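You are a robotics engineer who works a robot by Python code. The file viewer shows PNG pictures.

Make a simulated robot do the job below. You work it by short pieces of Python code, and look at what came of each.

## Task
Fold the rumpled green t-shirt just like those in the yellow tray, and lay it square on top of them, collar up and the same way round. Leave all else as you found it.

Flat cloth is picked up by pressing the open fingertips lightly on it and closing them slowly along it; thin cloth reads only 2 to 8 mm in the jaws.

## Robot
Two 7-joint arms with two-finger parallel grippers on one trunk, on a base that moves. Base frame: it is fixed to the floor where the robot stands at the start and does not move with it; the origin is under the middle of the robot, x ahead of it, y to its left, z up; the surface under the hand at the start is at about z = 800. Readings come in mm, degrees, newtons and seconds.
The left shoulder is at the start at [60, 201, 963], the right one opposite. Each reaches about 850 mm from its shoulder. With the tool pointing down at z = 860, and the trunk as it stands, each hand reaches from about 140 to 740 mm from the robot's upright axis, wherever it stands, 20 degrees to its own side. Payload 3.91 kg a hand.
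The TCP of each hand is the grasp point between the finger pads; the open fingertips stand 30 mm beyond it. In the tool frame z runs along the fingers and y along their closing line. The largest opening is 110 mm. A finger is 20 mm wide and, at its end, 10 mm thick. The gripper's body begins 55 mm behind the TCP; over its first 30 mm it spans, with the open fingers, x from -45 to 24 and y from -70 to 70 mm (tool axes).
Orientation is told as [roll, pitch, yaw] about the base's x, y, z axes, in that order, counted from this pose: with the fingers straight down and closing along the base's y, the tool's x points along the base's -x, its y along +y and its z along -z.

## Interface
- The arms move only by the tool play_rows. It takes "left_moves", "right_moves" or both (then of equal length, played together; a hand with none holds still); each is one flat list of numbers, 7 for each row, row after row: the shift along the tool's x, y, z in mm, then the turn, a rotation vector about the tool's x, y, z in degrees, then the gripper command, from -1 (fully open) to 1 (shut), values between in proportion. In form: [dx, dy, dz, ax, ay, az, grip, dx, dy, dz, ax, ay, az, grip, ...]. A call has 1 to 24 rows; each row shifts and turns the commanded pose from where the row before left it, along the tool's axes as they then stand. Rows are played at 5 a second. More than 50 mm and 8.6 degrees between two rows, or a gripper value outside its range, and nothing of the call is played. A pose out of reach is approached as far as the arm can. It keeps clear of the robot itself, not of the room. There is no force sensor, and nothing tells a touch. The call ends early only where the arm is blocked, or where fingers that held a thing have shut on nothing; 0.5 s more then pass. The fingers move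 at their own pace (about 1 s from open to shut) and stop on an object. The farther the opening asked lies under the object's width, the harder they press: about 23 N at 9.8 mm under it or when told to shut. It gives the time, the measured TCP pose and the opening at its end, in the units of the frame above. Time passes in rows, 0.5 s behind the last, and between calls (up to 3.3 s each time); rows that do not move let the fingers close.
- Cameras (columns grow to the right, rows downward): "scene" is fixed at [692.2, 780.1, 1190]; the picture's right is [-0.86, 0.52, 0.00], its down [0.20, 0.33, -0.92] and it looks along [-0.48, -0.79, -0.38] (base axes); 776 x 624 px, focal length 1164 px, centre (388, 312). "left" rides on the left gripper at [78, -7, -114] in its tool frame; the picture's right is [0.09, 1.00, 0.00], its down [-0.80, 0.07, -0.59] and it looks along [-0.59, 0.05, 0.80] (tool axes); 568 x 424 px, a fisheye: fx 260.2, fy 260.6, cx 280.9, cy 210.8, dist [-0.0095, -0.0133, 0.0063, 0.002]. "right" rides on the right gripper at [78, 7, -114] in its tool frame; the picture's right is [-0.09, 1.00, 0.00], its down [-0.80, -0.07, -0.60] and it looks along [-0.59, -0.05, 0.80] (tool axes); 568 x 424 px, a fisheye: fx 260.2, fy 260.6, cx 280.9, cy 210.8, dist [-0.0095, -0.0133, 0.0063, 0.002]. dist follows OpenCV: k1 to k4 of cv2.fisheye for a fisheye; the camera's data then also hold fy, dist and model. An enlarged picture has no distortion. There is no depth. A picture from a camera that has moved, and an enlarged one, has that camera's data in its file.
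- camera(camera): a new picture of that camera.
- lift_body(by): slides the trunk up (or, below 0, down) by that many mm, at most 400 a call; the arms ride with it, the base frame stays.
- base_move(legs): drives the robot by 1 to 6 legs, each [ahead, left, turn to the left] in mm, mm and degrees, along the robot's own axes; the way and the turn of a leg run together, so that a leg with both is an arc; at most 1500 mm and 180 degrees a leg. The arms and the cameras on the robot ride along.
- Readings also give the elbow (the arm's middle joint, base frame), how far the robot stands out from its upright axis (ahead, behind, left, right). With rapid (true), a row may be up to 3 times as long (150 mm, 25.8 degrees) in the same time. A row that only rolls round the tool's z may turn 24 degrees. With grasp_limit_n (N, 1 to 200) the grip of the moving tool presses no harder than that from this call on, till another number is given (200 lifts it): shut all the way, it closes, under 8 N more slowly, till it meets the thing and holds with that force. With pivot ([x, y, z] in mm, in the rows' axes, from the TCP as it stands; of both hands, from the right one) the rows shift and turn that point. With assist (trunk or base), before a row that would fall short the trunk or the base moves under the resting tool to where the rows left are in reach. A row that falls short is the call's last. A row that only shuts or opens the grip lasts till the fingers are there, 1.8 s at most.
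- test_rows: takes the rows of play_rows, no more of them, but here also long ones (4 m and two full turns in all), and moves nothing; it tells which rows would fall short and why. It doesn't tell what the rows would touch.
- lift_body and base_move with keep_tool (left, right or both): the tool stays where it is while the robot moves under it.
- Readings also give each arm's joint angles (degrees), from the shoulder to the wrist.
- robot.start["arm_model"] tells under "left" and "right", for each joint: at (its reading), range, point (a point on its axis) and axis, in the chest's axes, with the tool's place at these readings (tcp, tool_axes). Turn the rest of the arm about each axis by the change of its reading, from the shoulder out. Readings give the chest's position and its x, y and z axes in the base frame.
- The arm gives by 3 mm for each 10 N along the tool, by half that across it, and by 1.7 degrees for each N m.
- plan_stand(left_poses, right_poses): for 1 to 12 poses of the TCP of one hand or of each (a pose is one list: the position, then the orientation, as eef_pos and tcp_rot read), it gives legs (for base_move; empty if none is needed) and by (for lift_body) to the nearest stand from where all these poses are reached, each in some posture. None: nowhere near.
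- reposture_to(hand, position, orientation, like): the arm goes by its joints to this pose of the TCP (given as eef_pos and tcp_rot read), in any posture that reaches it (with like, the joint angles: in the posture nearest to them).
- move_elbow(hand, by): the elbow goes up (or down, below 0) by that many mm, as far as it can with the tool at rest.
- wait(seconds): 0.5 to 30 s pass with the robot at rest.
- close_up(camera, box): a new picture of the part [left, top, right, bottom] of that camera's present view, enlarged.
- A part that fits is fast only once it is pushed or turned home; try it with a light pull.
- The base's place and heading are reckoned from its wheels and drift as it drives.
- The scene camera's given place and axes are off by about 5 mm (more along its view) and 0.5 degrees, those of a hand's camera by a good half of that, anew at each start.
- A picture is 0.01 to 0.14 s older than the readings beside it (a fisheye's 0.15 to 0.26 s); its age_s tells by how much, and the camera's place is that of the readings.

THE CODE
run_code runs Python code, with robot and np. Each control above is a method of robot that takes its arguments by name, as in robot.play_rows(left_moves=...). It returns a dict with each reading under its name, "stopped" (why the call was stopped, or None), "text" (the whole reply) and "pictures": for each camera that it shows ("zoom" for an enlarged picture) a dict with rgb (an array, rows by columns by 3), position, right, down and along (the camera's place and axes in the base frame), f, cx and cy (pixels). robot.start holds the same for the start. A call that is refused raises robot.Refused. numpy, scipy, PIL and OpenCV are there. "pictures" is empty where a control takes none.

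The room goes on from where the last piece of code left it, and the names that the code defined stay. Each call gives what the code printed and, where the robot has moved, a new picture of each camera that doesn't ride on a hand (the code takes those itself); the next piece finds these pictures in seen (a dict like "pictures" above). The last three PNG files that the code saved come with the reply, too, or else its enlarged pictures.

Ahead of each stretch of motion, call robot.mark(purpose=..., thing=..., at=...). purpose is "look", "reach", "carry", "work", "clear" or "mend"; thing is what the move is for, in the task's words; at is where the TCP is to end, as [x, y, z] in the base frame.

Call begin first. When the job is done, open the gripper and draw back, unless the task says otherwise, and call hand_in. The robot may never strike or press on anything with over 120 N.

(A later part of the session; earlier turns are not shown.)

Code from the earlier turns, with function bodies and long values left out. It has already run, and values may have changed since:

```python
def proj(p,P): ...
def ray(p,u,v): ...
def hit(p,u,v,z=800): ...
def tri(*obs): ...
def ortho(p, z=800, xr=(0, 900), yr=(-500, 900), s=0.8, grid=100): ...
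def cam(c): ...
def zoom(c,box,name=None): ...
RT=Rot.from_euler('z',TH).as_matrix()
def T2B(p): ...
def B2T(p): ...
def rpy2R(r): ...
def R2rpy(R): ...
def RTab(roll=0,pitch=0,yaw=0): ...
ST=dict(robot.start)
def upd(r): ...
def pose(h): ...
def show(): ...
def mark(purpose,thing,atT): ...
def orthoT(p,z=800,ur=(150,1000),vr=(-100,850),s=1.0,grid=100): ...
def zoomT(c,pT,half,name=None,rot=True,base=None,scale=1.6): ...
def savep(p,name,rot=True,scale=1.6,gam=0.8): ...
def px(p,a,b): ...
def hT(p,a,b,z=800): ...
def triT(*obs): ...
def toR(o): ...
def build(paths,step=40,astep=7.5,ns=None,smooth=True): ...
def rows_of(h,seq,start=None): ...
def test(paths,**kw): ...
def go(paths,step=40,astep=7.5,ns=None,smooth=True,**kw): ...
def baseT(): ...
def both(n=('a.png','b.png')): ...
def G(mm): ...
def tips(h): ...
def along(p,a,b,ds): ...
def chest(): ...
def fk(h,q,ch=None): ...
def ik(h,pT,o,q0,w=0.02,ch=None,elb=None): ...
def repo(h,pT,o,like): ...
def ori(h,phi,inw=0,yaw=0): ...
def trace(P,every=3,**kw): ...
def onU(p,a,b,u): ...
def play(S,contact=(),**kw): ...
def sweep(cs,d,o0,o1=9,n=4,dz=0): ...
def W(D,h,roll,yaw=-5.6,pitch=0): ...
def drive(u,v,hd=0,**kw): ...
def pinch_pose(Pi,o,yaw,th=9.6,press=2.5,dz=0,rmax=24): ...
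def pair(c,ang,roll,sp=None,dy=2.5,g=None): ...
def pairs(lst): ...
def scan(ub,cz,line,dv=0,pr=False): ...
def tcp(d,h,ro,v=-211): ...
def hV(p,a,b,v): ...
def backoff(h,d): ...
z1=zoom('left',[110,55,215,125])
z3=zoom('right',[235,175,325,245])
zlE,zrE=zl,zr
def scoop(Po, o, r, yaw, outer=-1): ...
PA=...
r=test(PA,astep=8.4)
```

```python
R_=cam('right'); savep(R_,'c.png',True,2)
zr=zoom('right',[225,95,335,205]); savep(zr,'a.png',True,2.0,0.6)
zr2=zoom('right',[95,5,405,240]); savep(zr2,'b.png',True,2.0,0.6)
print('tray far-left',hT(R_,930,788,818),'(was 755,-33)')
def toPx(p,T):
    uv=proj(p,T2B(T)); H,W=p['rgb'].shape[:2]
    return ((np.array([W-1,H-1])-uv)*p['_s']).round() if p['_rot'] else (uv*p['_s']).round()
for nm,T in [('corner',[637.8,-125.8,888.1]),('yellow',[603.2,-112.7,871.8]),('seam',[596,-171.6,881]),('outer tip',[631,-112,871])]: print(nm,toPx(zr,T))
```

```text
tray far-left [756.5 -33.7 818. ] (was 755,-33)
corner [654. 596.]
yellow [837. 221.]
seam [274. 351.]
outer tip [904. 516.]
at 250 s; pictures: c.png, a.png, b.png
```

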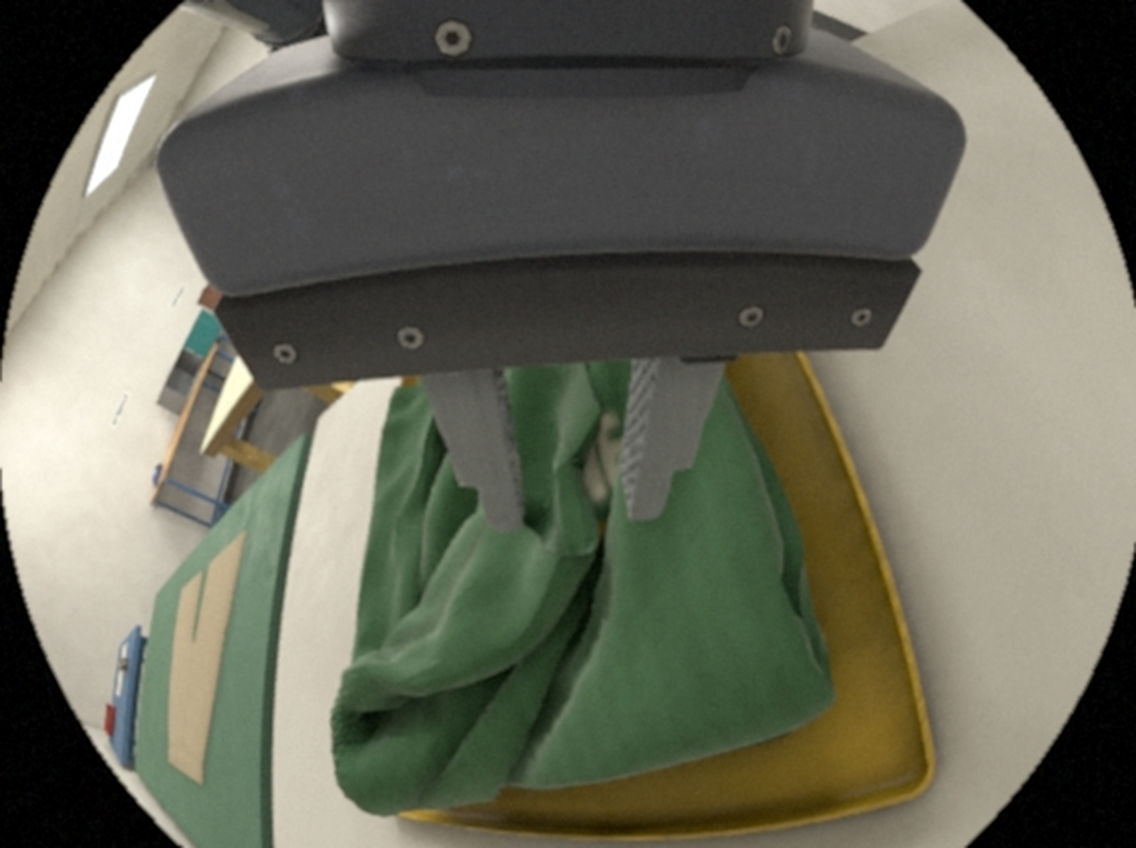

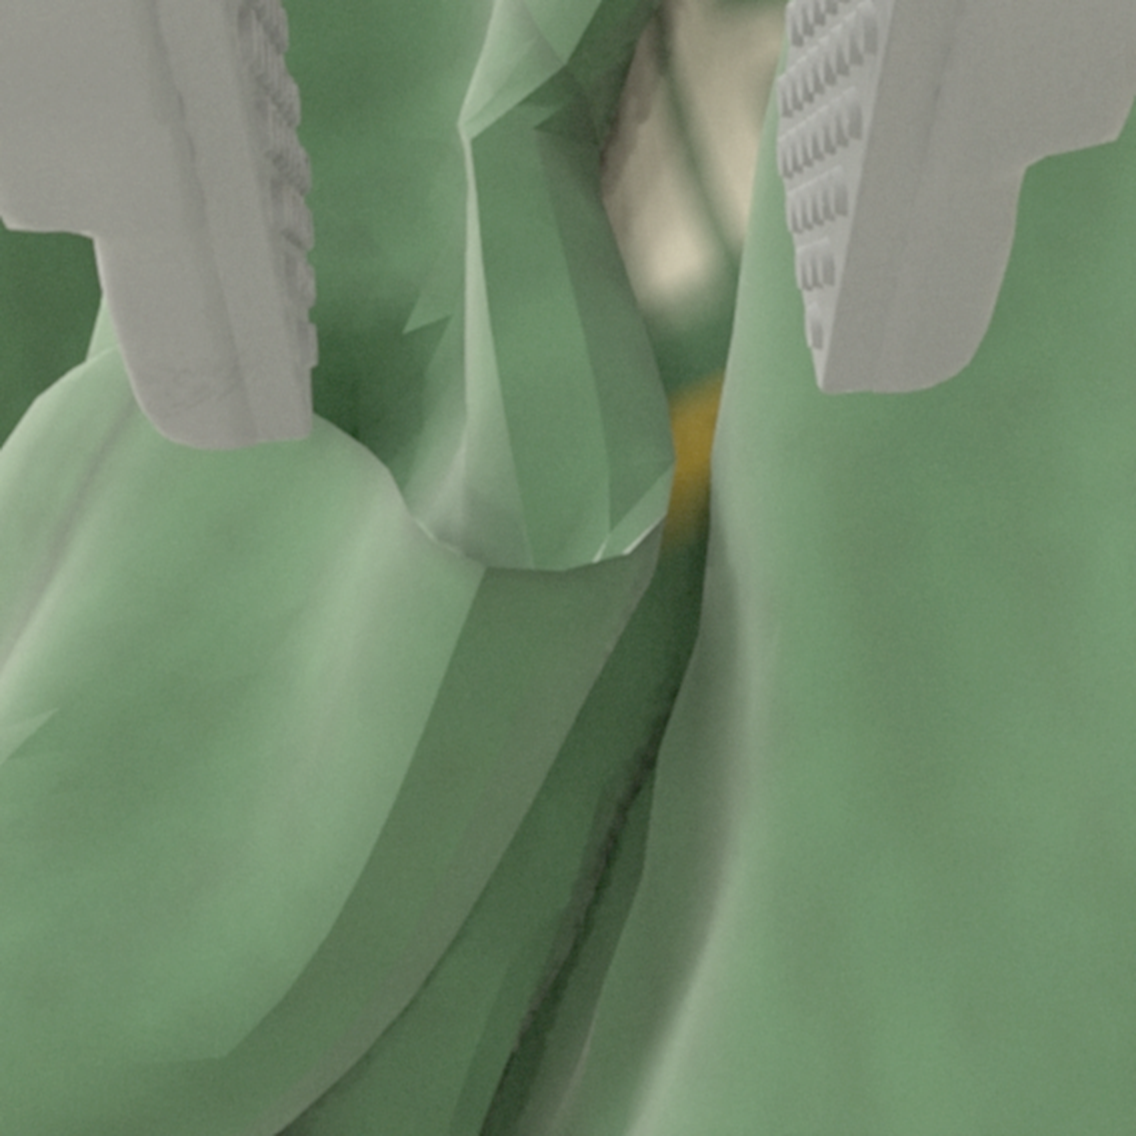

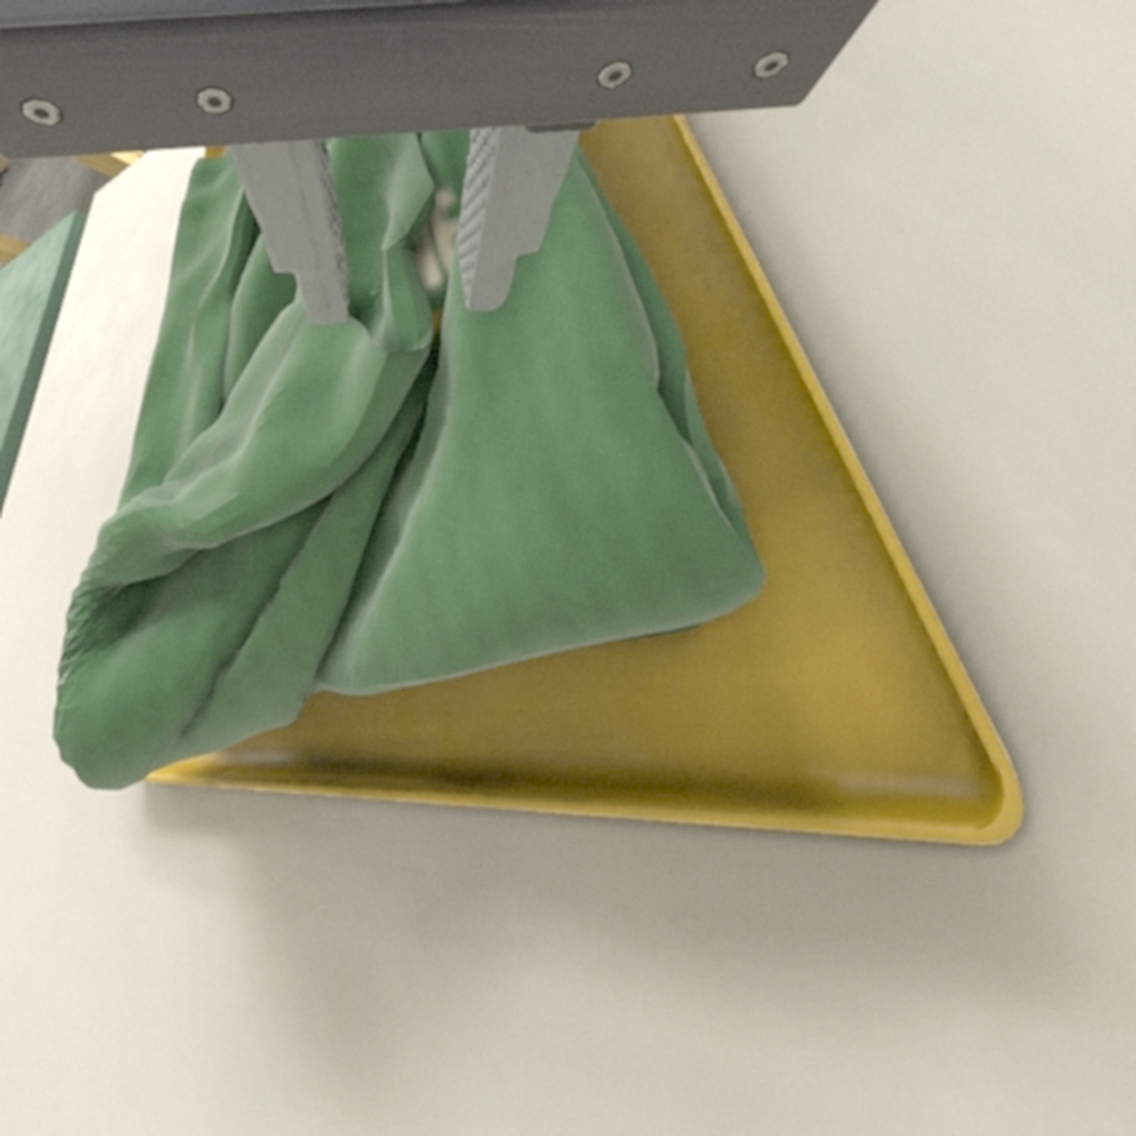

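```python
for z in (870,880,890,900,910):
    print(z,'z3 apex',hT(z3,600,375,z),toPx(zr,hT(z3,600,375,z)),'z1 apex',hT(z1,750,515,z),toPx(zr,hT(z1,750,515,z)),'| collar base z1',toPx(zr,hT(z1,372,534,z)),'| ridge z1',toPx(zr,hT(z1,520,465,z)))
print('collar base',triT((z1,372,534),(zr,467,135)),triT((z3,205,477),(zr,467,135)))
print('notch',triT((z1,357,736),(zr,405,331)),triT((z3,243,735),(zr,405,331)))
for v in (-120,-130,-140):
    print(v,'top',hV(zr,483,566,v),'mid',hV(zr,533,568,v),'low',hV(zr,605,555,v),'bottom',hV(zr,672,468,v),'ridge',hV(zr,713,470,v),hV(zr,700,630,v))
```

```text
870 z3 apex [ 639.  -109.4  870. ] [956. 603.] z1 apex [ 652.3 -124.1  870. ] [828. 822.] | collar base z1 [668. 249.] | ridge z1 [802. 439.]
880 z3 apex [ 637.7 -117.7  880. ] [797. 588.] z1 apex [ 645.7 -125.9  880. ] [726. 719.] | collar base z1 [585. 176.] | ridge z1 [709. 354.]
890 z3 apex [ 636.4 -126.   890. ] [635. 573.] z1 apex [ 639.2 -127.7  890. ] [622. 615.] | collar base z1 [500.  99.] | ridge z1 [614. 266.]
900 z3 apex [ 635.1 -134.3  900. ] [470. 558.] z1 apex [ 632.6 -129.5  900. ] [516. 507.] | collar base z1 [413.  21.] | ridge z1 [516. 177.]
910 z3 apex [ 633.8 -142.6  910. ] [300. 542.] z1 apex [ 626.  -131.2  910. ] [408. 397.] | collar base z1 [323. -60.] | ridge z1 [416.  85.]
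collar base (array([ 589.4, -136.5,  890.5]), array([2.2, 2.2])) (array([ 590. , -138.7,  890.2]), array([0.2, 0.2]))
notch (array([ 592.5, -158.7,  872. ]), array([3.9, 3.9])) (array([ 593.3, -162.3,  871.9]), array([0.8, 0.8]))
-120 top [ 645.  -120.   916.9] mid [ 643.7 -120.   911.3] low [ 640.3 -120.   902.4] bottom [ 630.4 -120.   892.1] ridge [ 628.8 -120.   886.3] [ 643.2 -120.   891.3]
-130 top [ 638.2 -130.   904. ] mid [ 636.8 -130.   897.8] low [ 633.1 -130.   888.1] bottom [ 622.  -130.   876.7] ridge [ 620.3 -130.   870.3] [ 636.2 -130.   875.7]
-140 top [ 631.4 -140.   891.1] mid [ 629.8 -140.   884.4] low [ 625.8 -140.   873.7] bottom [ 613.7 -140.   861.3] ridge [ 611.8 -140.   854.2] [ 629.2 -140.   860.2]
at 250 s; pictures: none, as the robot has not moved
```

```python
s0=scoop([629,-110,878],46,38,180); s1=scoop([629,-124,872],46,38,180); s2=scoop([629,-146,871],46,38,180)
P={'right':[(s0[0],s0[1],G(46)),(s1[0],s1[1],G(46)),(s2[0],s2[1],G(46))]}
r=test(P,step=10)
if 'every row' in r['text']:
    mark('mend','right shoulder of the green t-shirt',s2[0])
    ok=go(P,ns=[3,2,3]); show()
    R_=cam('right'); savep(R_,'b.png',True,2)
    zr=zoom('right',[215,85,345,215]); savep(zr,'a.png',True,2.0,0.6)
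```

```text
9 rows; every row is in reach
left T [425.1 129.3 985.6] rpyT [-10.   -0.1  90.1] open 46.1 J [-31.3, 27.6, -22.8, 125.1, -27.0, 25.2, 123.6] elbT [ 228.  201. 1447.]
right T [ 629.3 -145.4  908.6] rpyT [  37.7    0.  -179.9] open 46.2 J [-16.1, 76.4, 3.6, 56.3, -58.1, 81.6, -134.0] elbT [ 412. -168. 1244.]
baseT [ 34.9 -25.4] 6.5 chest z 1137.5 out [700.0, 290.0, 300.0, 290.0] t 251.5 stopped None
at 252 s; pictures: scene, b.png, a.png
```

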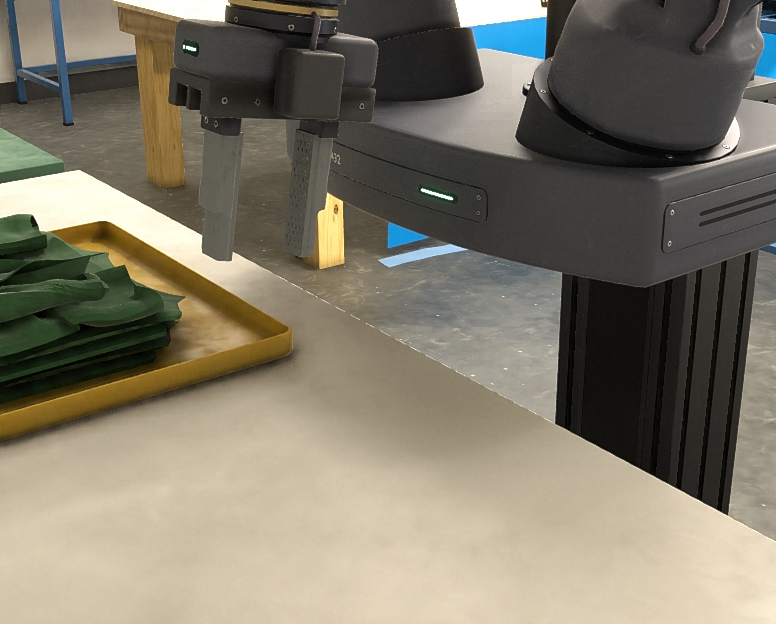

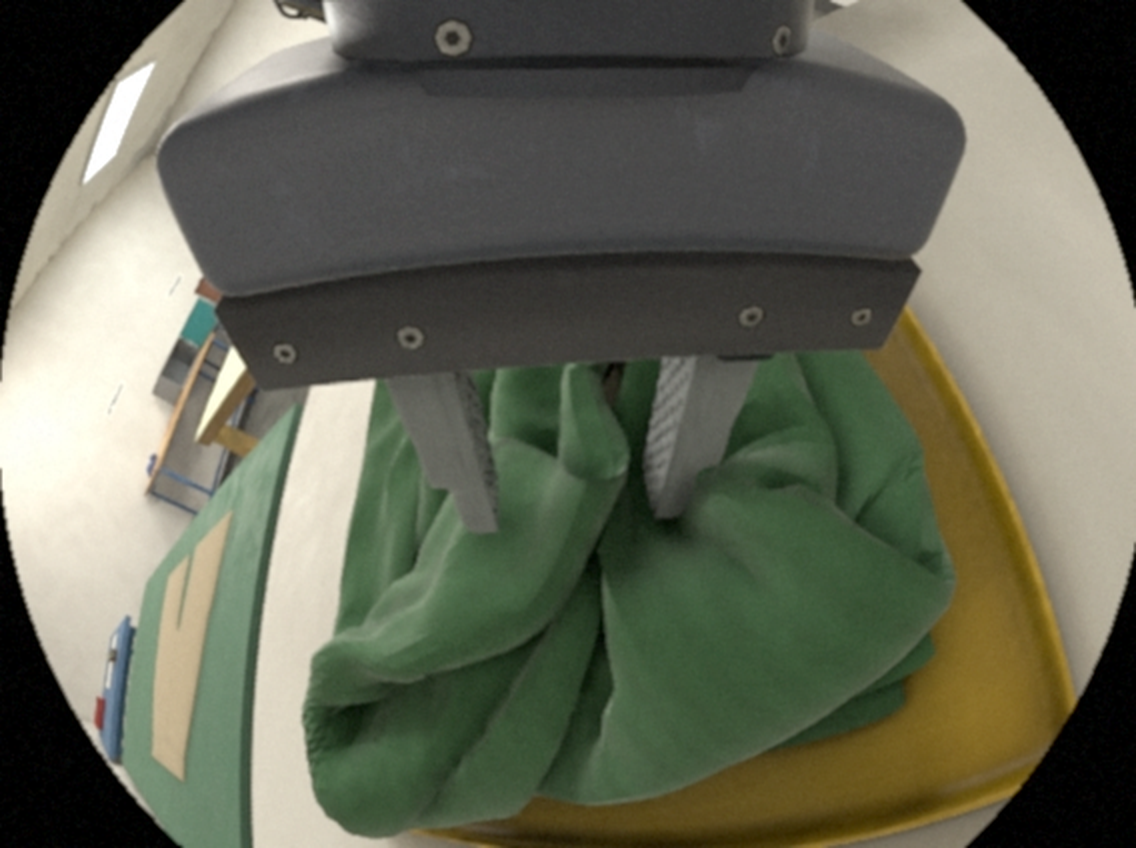

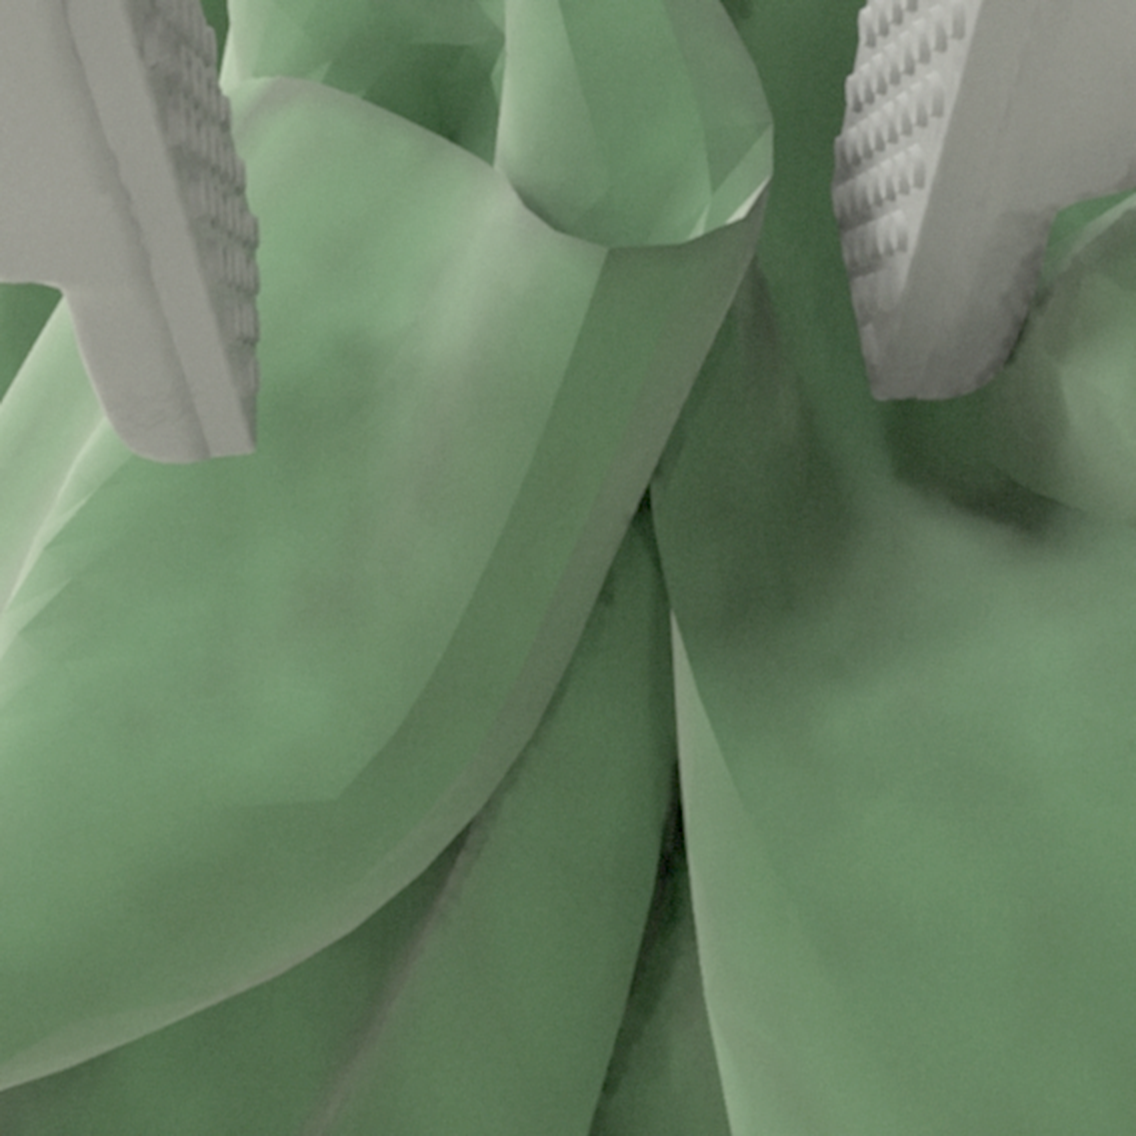

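```python
def hU(p,a,b,u):
    A=hT(p,a,b,800); B=hT(p,a,b,900); t=(u-A[0])/(B[0]-A[0]); return (A+t*(B-A)).round(1)
def inTool(h,T):
    p,R=pose(h); return (R.T@(T2B(T)-p)).round(1)
for u in (620,626,632,638):
    print(u,[ (hU(zr,a,b,u),inTool('right',hU(zr,a,b,u))) for a,b in ((500,172),(610,246),(770,180))])
# finger tip check
for y in (-23,23):
    p,R=pose('right'); print(y,[toPx(zr,B2T(p+R@np.array([x,y,30]))) for x in (10,-10)])
```

```text
620 [(array([ 620. , -162.3,  891.2]), array([-9.3,  2.7, 24.1])), (array([ 620. , -163.1,  875.4]), array([-9.3, -6.3, 37.1])), (array([ 620. , -147.5,  874.3]), array([ -9.3, -19.3,  28.4]))]
626 [(array([ 626. , -156.7,  898.7]), array([-3.3,  2.9, 14.8])), (array([ 626. , -157.4,  884. ]), array([-3.3, -5.5, 26.8])), (array([ 626. , -142.9,  883. ]), array([ -3.2, -17.6,  18.7]))]
632 [(array([ 632. , -151.1,  906.3]), array([2.7, 3.1, 5.3])), (array([ 632. , -151.8,  892.7]), array([ 2.7, -4.6, 16.5])), (array([ 632. , -138.3,  891.7]), array([  2.8, -15.9,   9.1]))]
638 [(array([ 638. , -145.5,  913.9]), array([ 8.7,  3.4, -4.1])), (array([ 638. , -146.2,  901.3]), array([ 8.7, -3.8,  6.3])), (array([ 638. , -133.8,  900.4]), array([  8.8, -14.2,  -0.6]))]
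-23 [array([853., 398.]), array([811., 179.])]
23 [array([254., 447.]), array([253., 222.])]
at 252 s; pictures: none, as the robot has not moved
```

```python
p,R=pose('right'); p0=B2T(p); fz=RT.T@R[:,2]
P={'right':[(p0+fz*1,None,G(36)),(p0+fz*3,None,G(26)),(p0+fz*5,None,G(16)),(p0+fz*6,None,G(8)),(p0+fz*6.01,None,1),(p0+fz*6.02,None,1),(p0+fz*6.03,None,1)]}
ok=go(P,ns=[1]*7,smooth=False,contact=('right',)); print(ST['right_opening'])
if ST['right_opening']>2:
    ok=go({'right':[([622,-165,950],[24,0,176],1)]},step=14,astep=5,contact=('right',))
show()
R_=cam('right'); savep(R_,'b.png',True,2)
zr=zoom('right',[200,40,370,210]); savep(zr,'a.png',True,2.0,0.6)
```

```text
7.0
left T [425.1 129.  985.7] rpyT [-10.   -0.1  90.1] open 46.1 J [-31.3, 27.6, -22.8, 125.1, -27.0, 25.2, 123.5] elbT [ 228.  201. 1447.]
right T [ 622.2 -165.3  949.9] rpyT [2.360e+01 1.000e-01 1.764e+02] open 6.8 J [-9.5, 64.1, 9.1, 65.3, -51.9, 75.6, -136.1] elbT [ 396. -231. 1294.]
baseT [ 34.9 -25.4] 6.5 chest z 1137.5 out [690.0, 290.0, 300.0, 290.0] t 254.5 stopped None
at 255 s; pictures: scene, b.png, a.png
```

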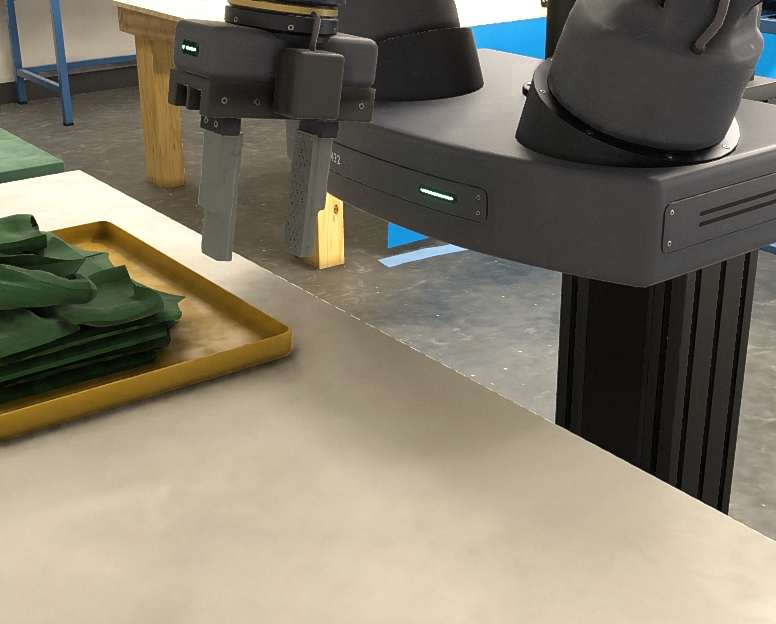

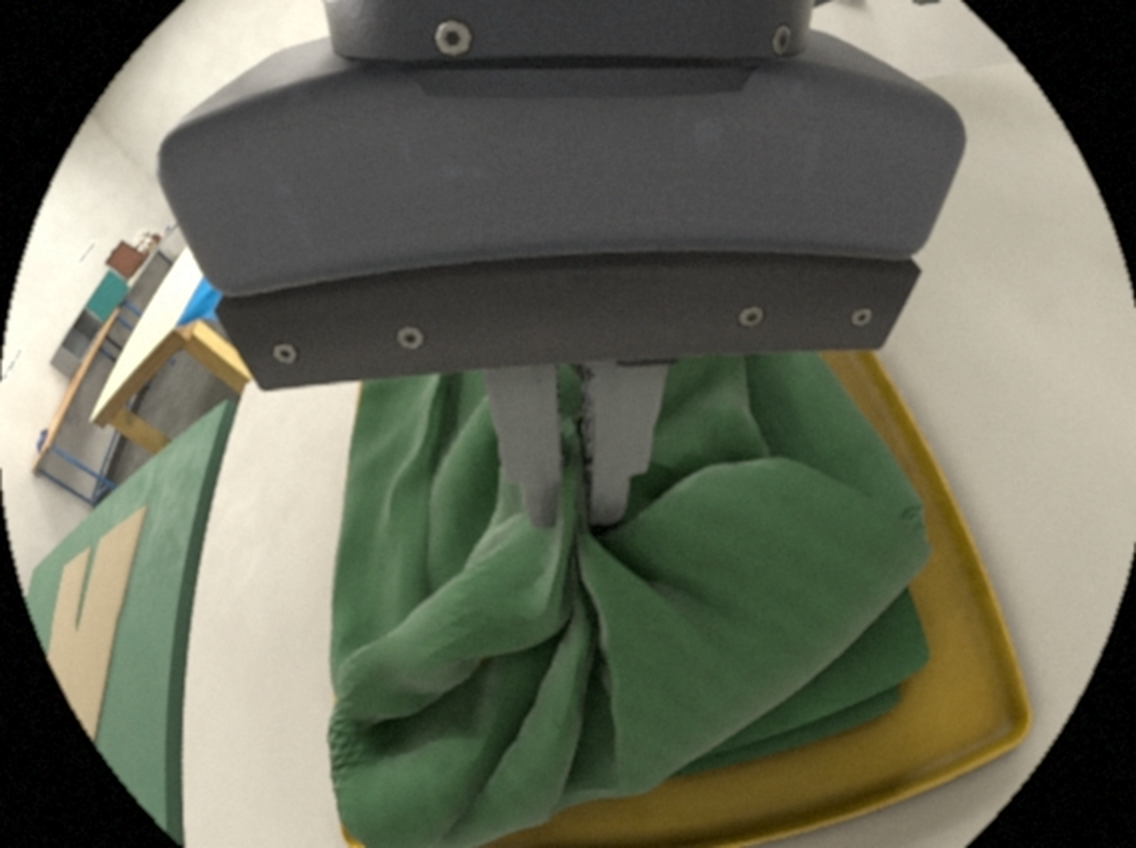

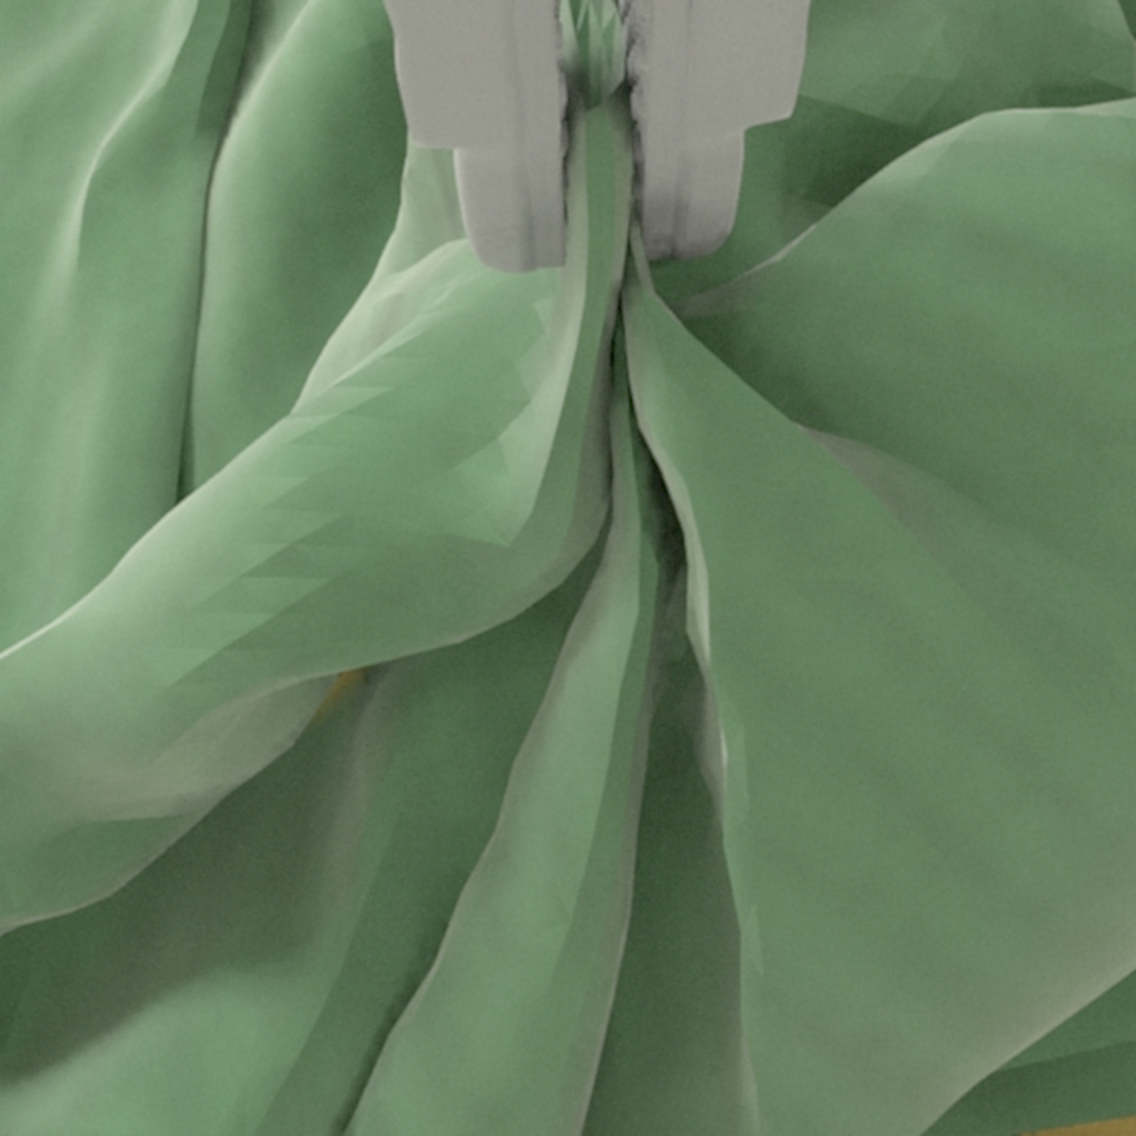

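```python
ok=go({'right':[([628,-152,910],[36,0,180],1)]},step=16,astep=5,contact=('right',))
ok=go({'right':[([628,-151,909.5],[36,0,180],G(22)),([628,-149,909],[36,0,180],G(40))]},ns=[1,2],smooth=False,contact=('right',)); show()
R_=cam('right'); savep(R_,'b.png',True,2)
zr=zoom('right',[215,85,345,215]); savep(zr,'a.png',True,2.0,0.6)
```

```text
left T [425.2 129.3 985.6] rpyT [-10.   -0.1  90.1] open 46.1 J [-31.4, 27.6, -22.8, 125.1, -27.0, 25.2, 123.6] elbT [ 228.  201. 1447.]
right T [ 628.2 -148.4  908.5] rpyT [ 3.580e+01  1.000e-01 -1.798e+02] open 39.8 J [-15.3, 75.0, 3.9, 58.2, -57.5, 79.7, -134.1] elbT [ 411. -176. 1250.]
baseT [ 34.9 -25.4] 6.5 chest z 1137.5 out [700.0, 290.0, 300.0, 290.0] t 256.9 stopped None
at 257 s; pictures: scene, b.png, a.png
```

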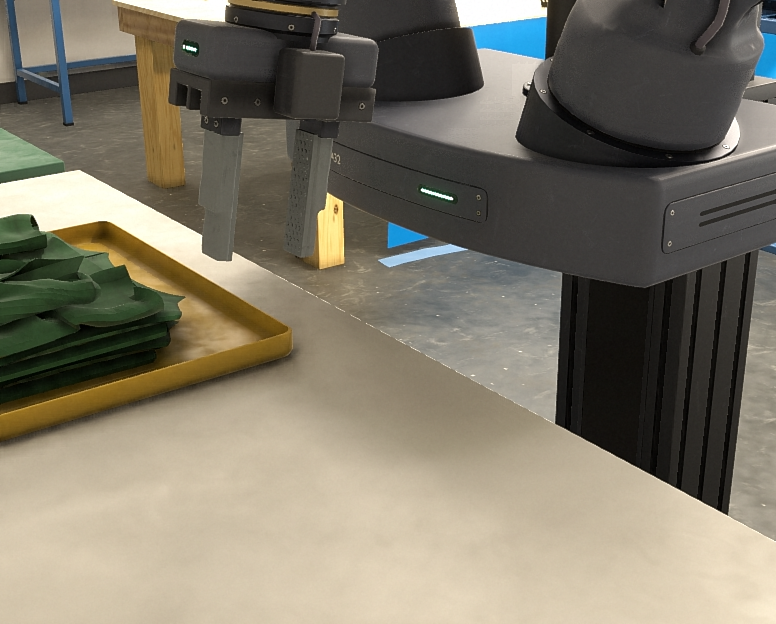

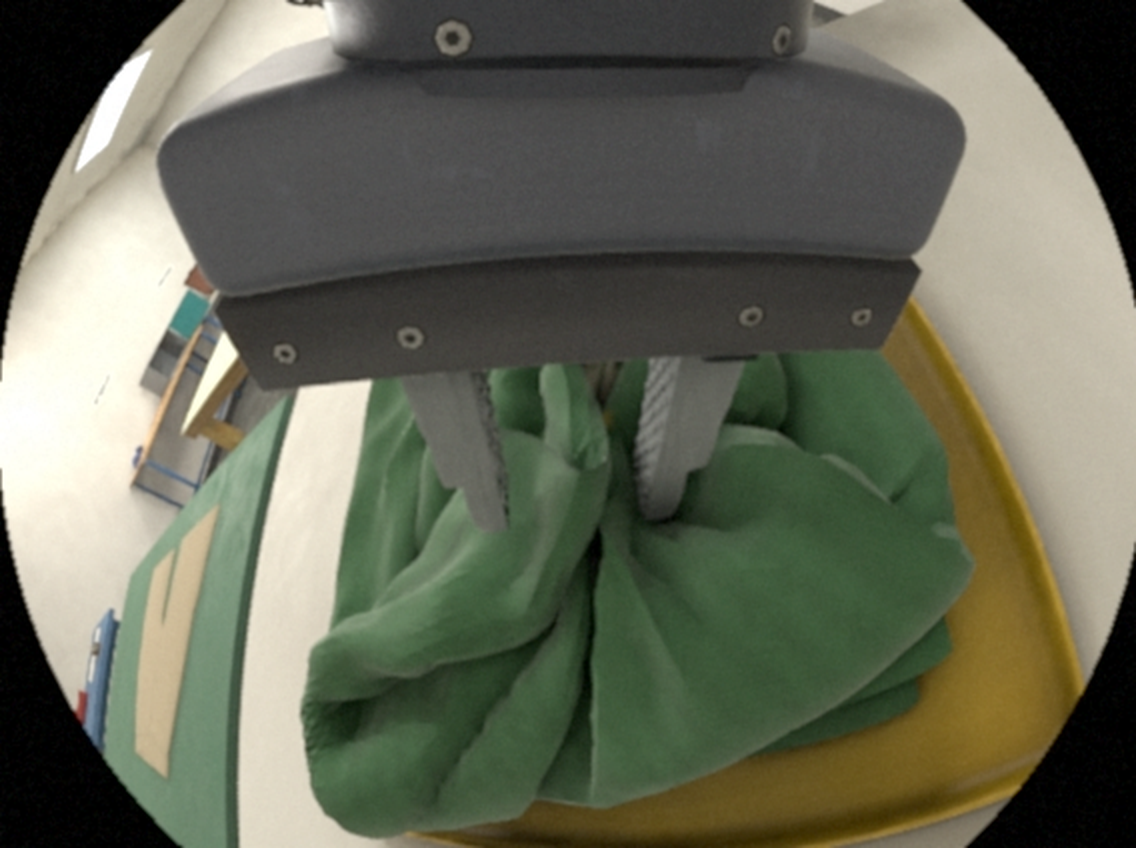

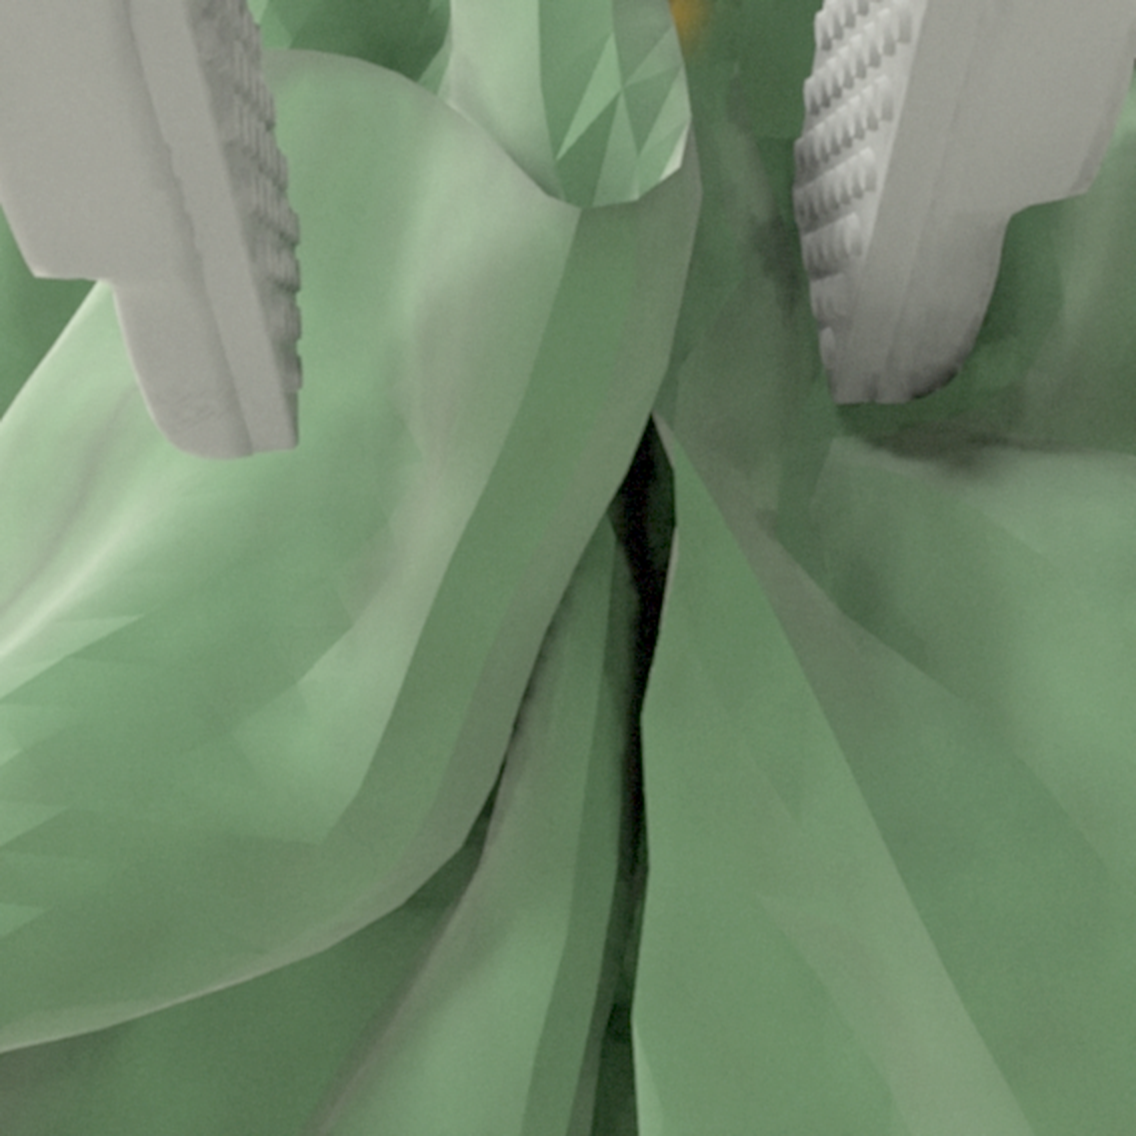

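```python
for u in (626,632,638): print(u,'corner',inTool('right',hU(zr,610,203,u)),'ridge',inTool('right',hU(zr,655,412,u)))
p,R=pose('right'); p0=B2T(p)+[1,0,8]; ey=RT.T@R[:,1]
P={'right':[(p0,None,G(40)),(p0-ey*3,None,G(30)),(p0-ey*6,None,G(19)),(p0-ey*8,None,G(9)),(p0-ey*8.01,None,1),(p0-ey*8.02,None,1),(p0-ey*8.03,None,1)]}
ok=go(P,ns=[1]*7,smooth=False,contact=('right',)); print(ST['right_opening'])
if ST['right_opening']>2:
    ok=go({'right':[([622,-165,955],[24,0,176],1)]},step=15,astep=5,contact=('right',))
show()
R_=cam('right'); savep(R_,'b.png',True,2)
zr=zoom('right',[200,40,370,210]); savep(zr,'a.png',True,2.0,0.6)
```

```text
626 corner [-2.3 -5.2 18.2] ridge [ -2.4 -10.1  54.9]
632 corner [ 3.7 -4.4  8.3] ridge [ 3.6 -8.9 42.3]
638 corner [ 9.8 -3.6 -1.4] ridge [ 9.7 -7.6 29.7]
6.1
left T [425.1 129.1 985.6] rpyT [-10.   -0.1  90.1] open 46.1 J [-31.3, 27.7, -22.8, 125.1, -27.0, 25.1, 123.6] elbT [ 228.  201. 1447.]
right T [ 622.1 -165.   953.9] rpyT [ 23.7   0.3 176. ] open 6.0 J [-9.0, 63.9, 10.3, 65.3, -52.7, 76.4, -135.4] elbT [ 397. -233. 1294.]
baseT [ 34.9 -25.4] 6.5 chest z 1137.8 out [690.0, 290.0, 300.0, 290.0] t 260.1 stopped None
at 260 s; pictures: scene, b.png, a.png
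```

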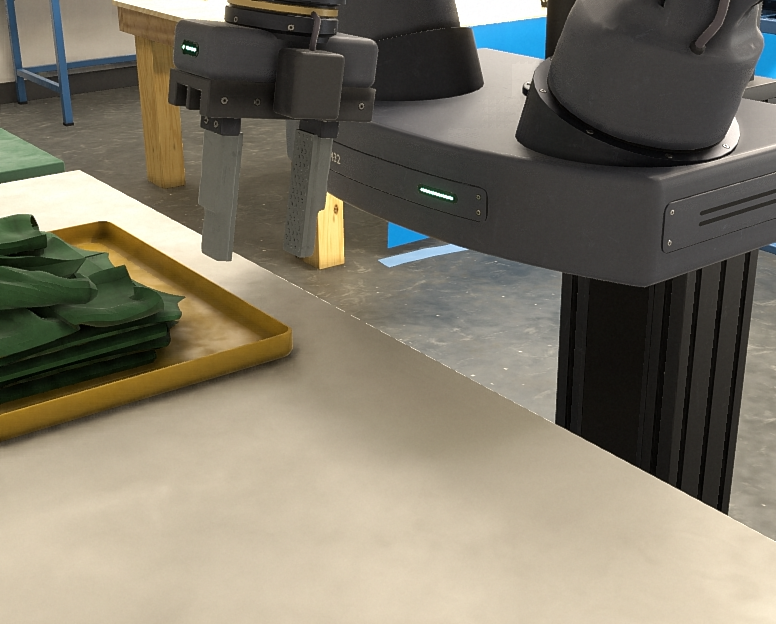

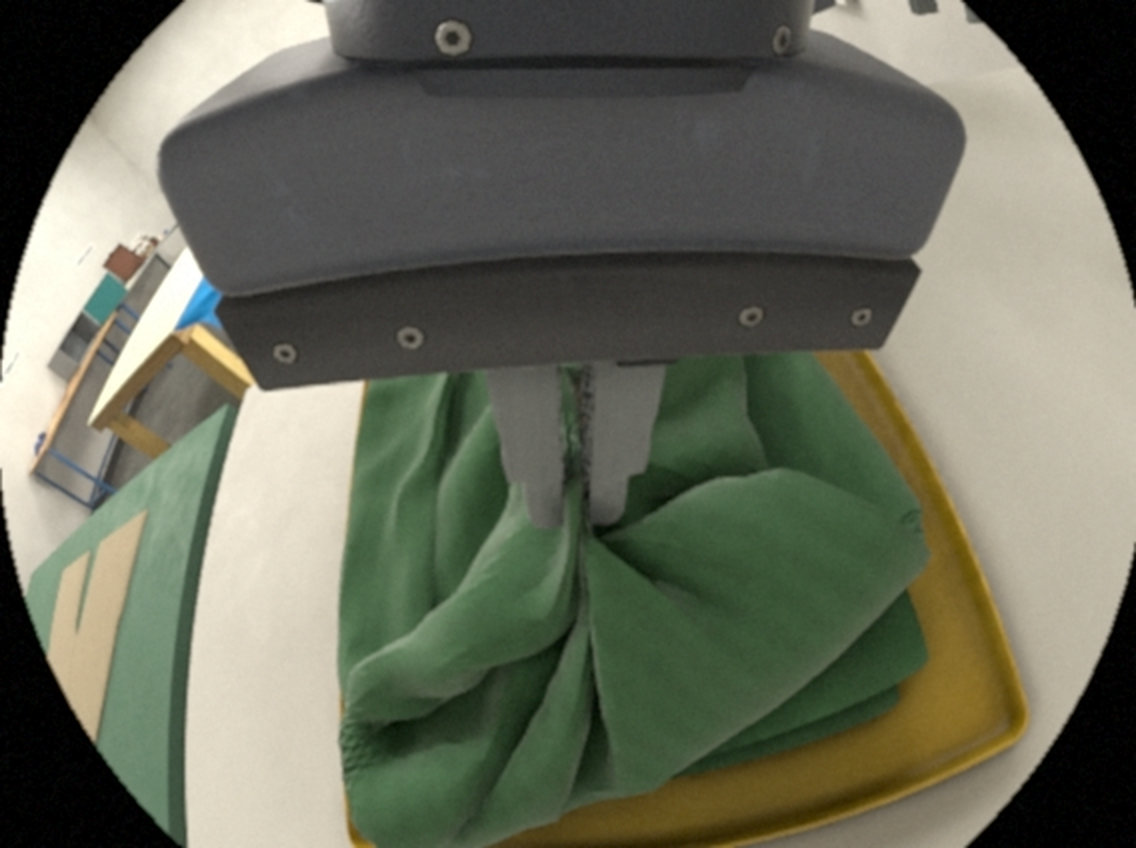

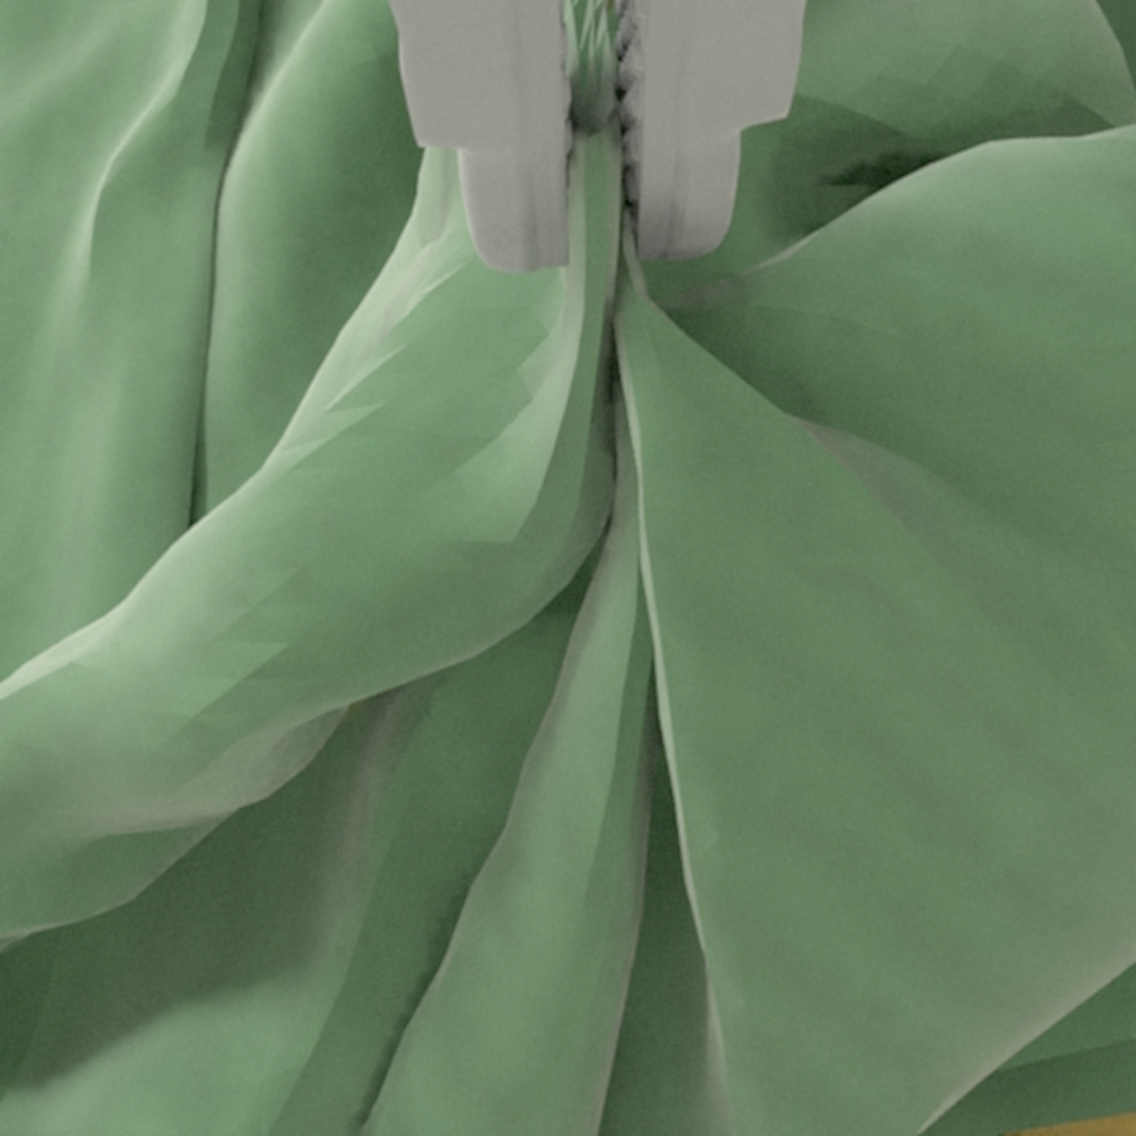

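```python
ok=go({'right':[([626,-160,930],[22,0,178],1),([626,-160,929.9],[22,0,178],G(19))]},ns=[2,1],smooth=False,contact=('right',)); show()
R_=cam('right'); savep(R_,'b.png',True,2)
zr=zoom('right',[215,85,345,215]); savep(zr,'a.png',True,2.0,0.6)
```

```text
left T [425.1 129.1 985.6] rpyT [-10.   -0.1  90.1] open 46.1 J [-31.3, 27.7, -22.8, 125.1, -27.0, 25.1, 123.6] elbT [ 228.  201. 1447.]
right T [ 626.2 -159.9  929. ] rpyT [ 21.8   0.3 178.3] open 19.0 J [-7.9, 66.1, 10.7, 65.1, -53.4, 72.8, -136.6] elbT [ 403. -233. 1281.]
baseT [ 34.9 -25.4] 6.4 chest z 1137.9 out [690.0, 290.0, 300.0, 290.0] t 261.3 stopped None
at 262 s; pictures: scene, b.png, a.png
```

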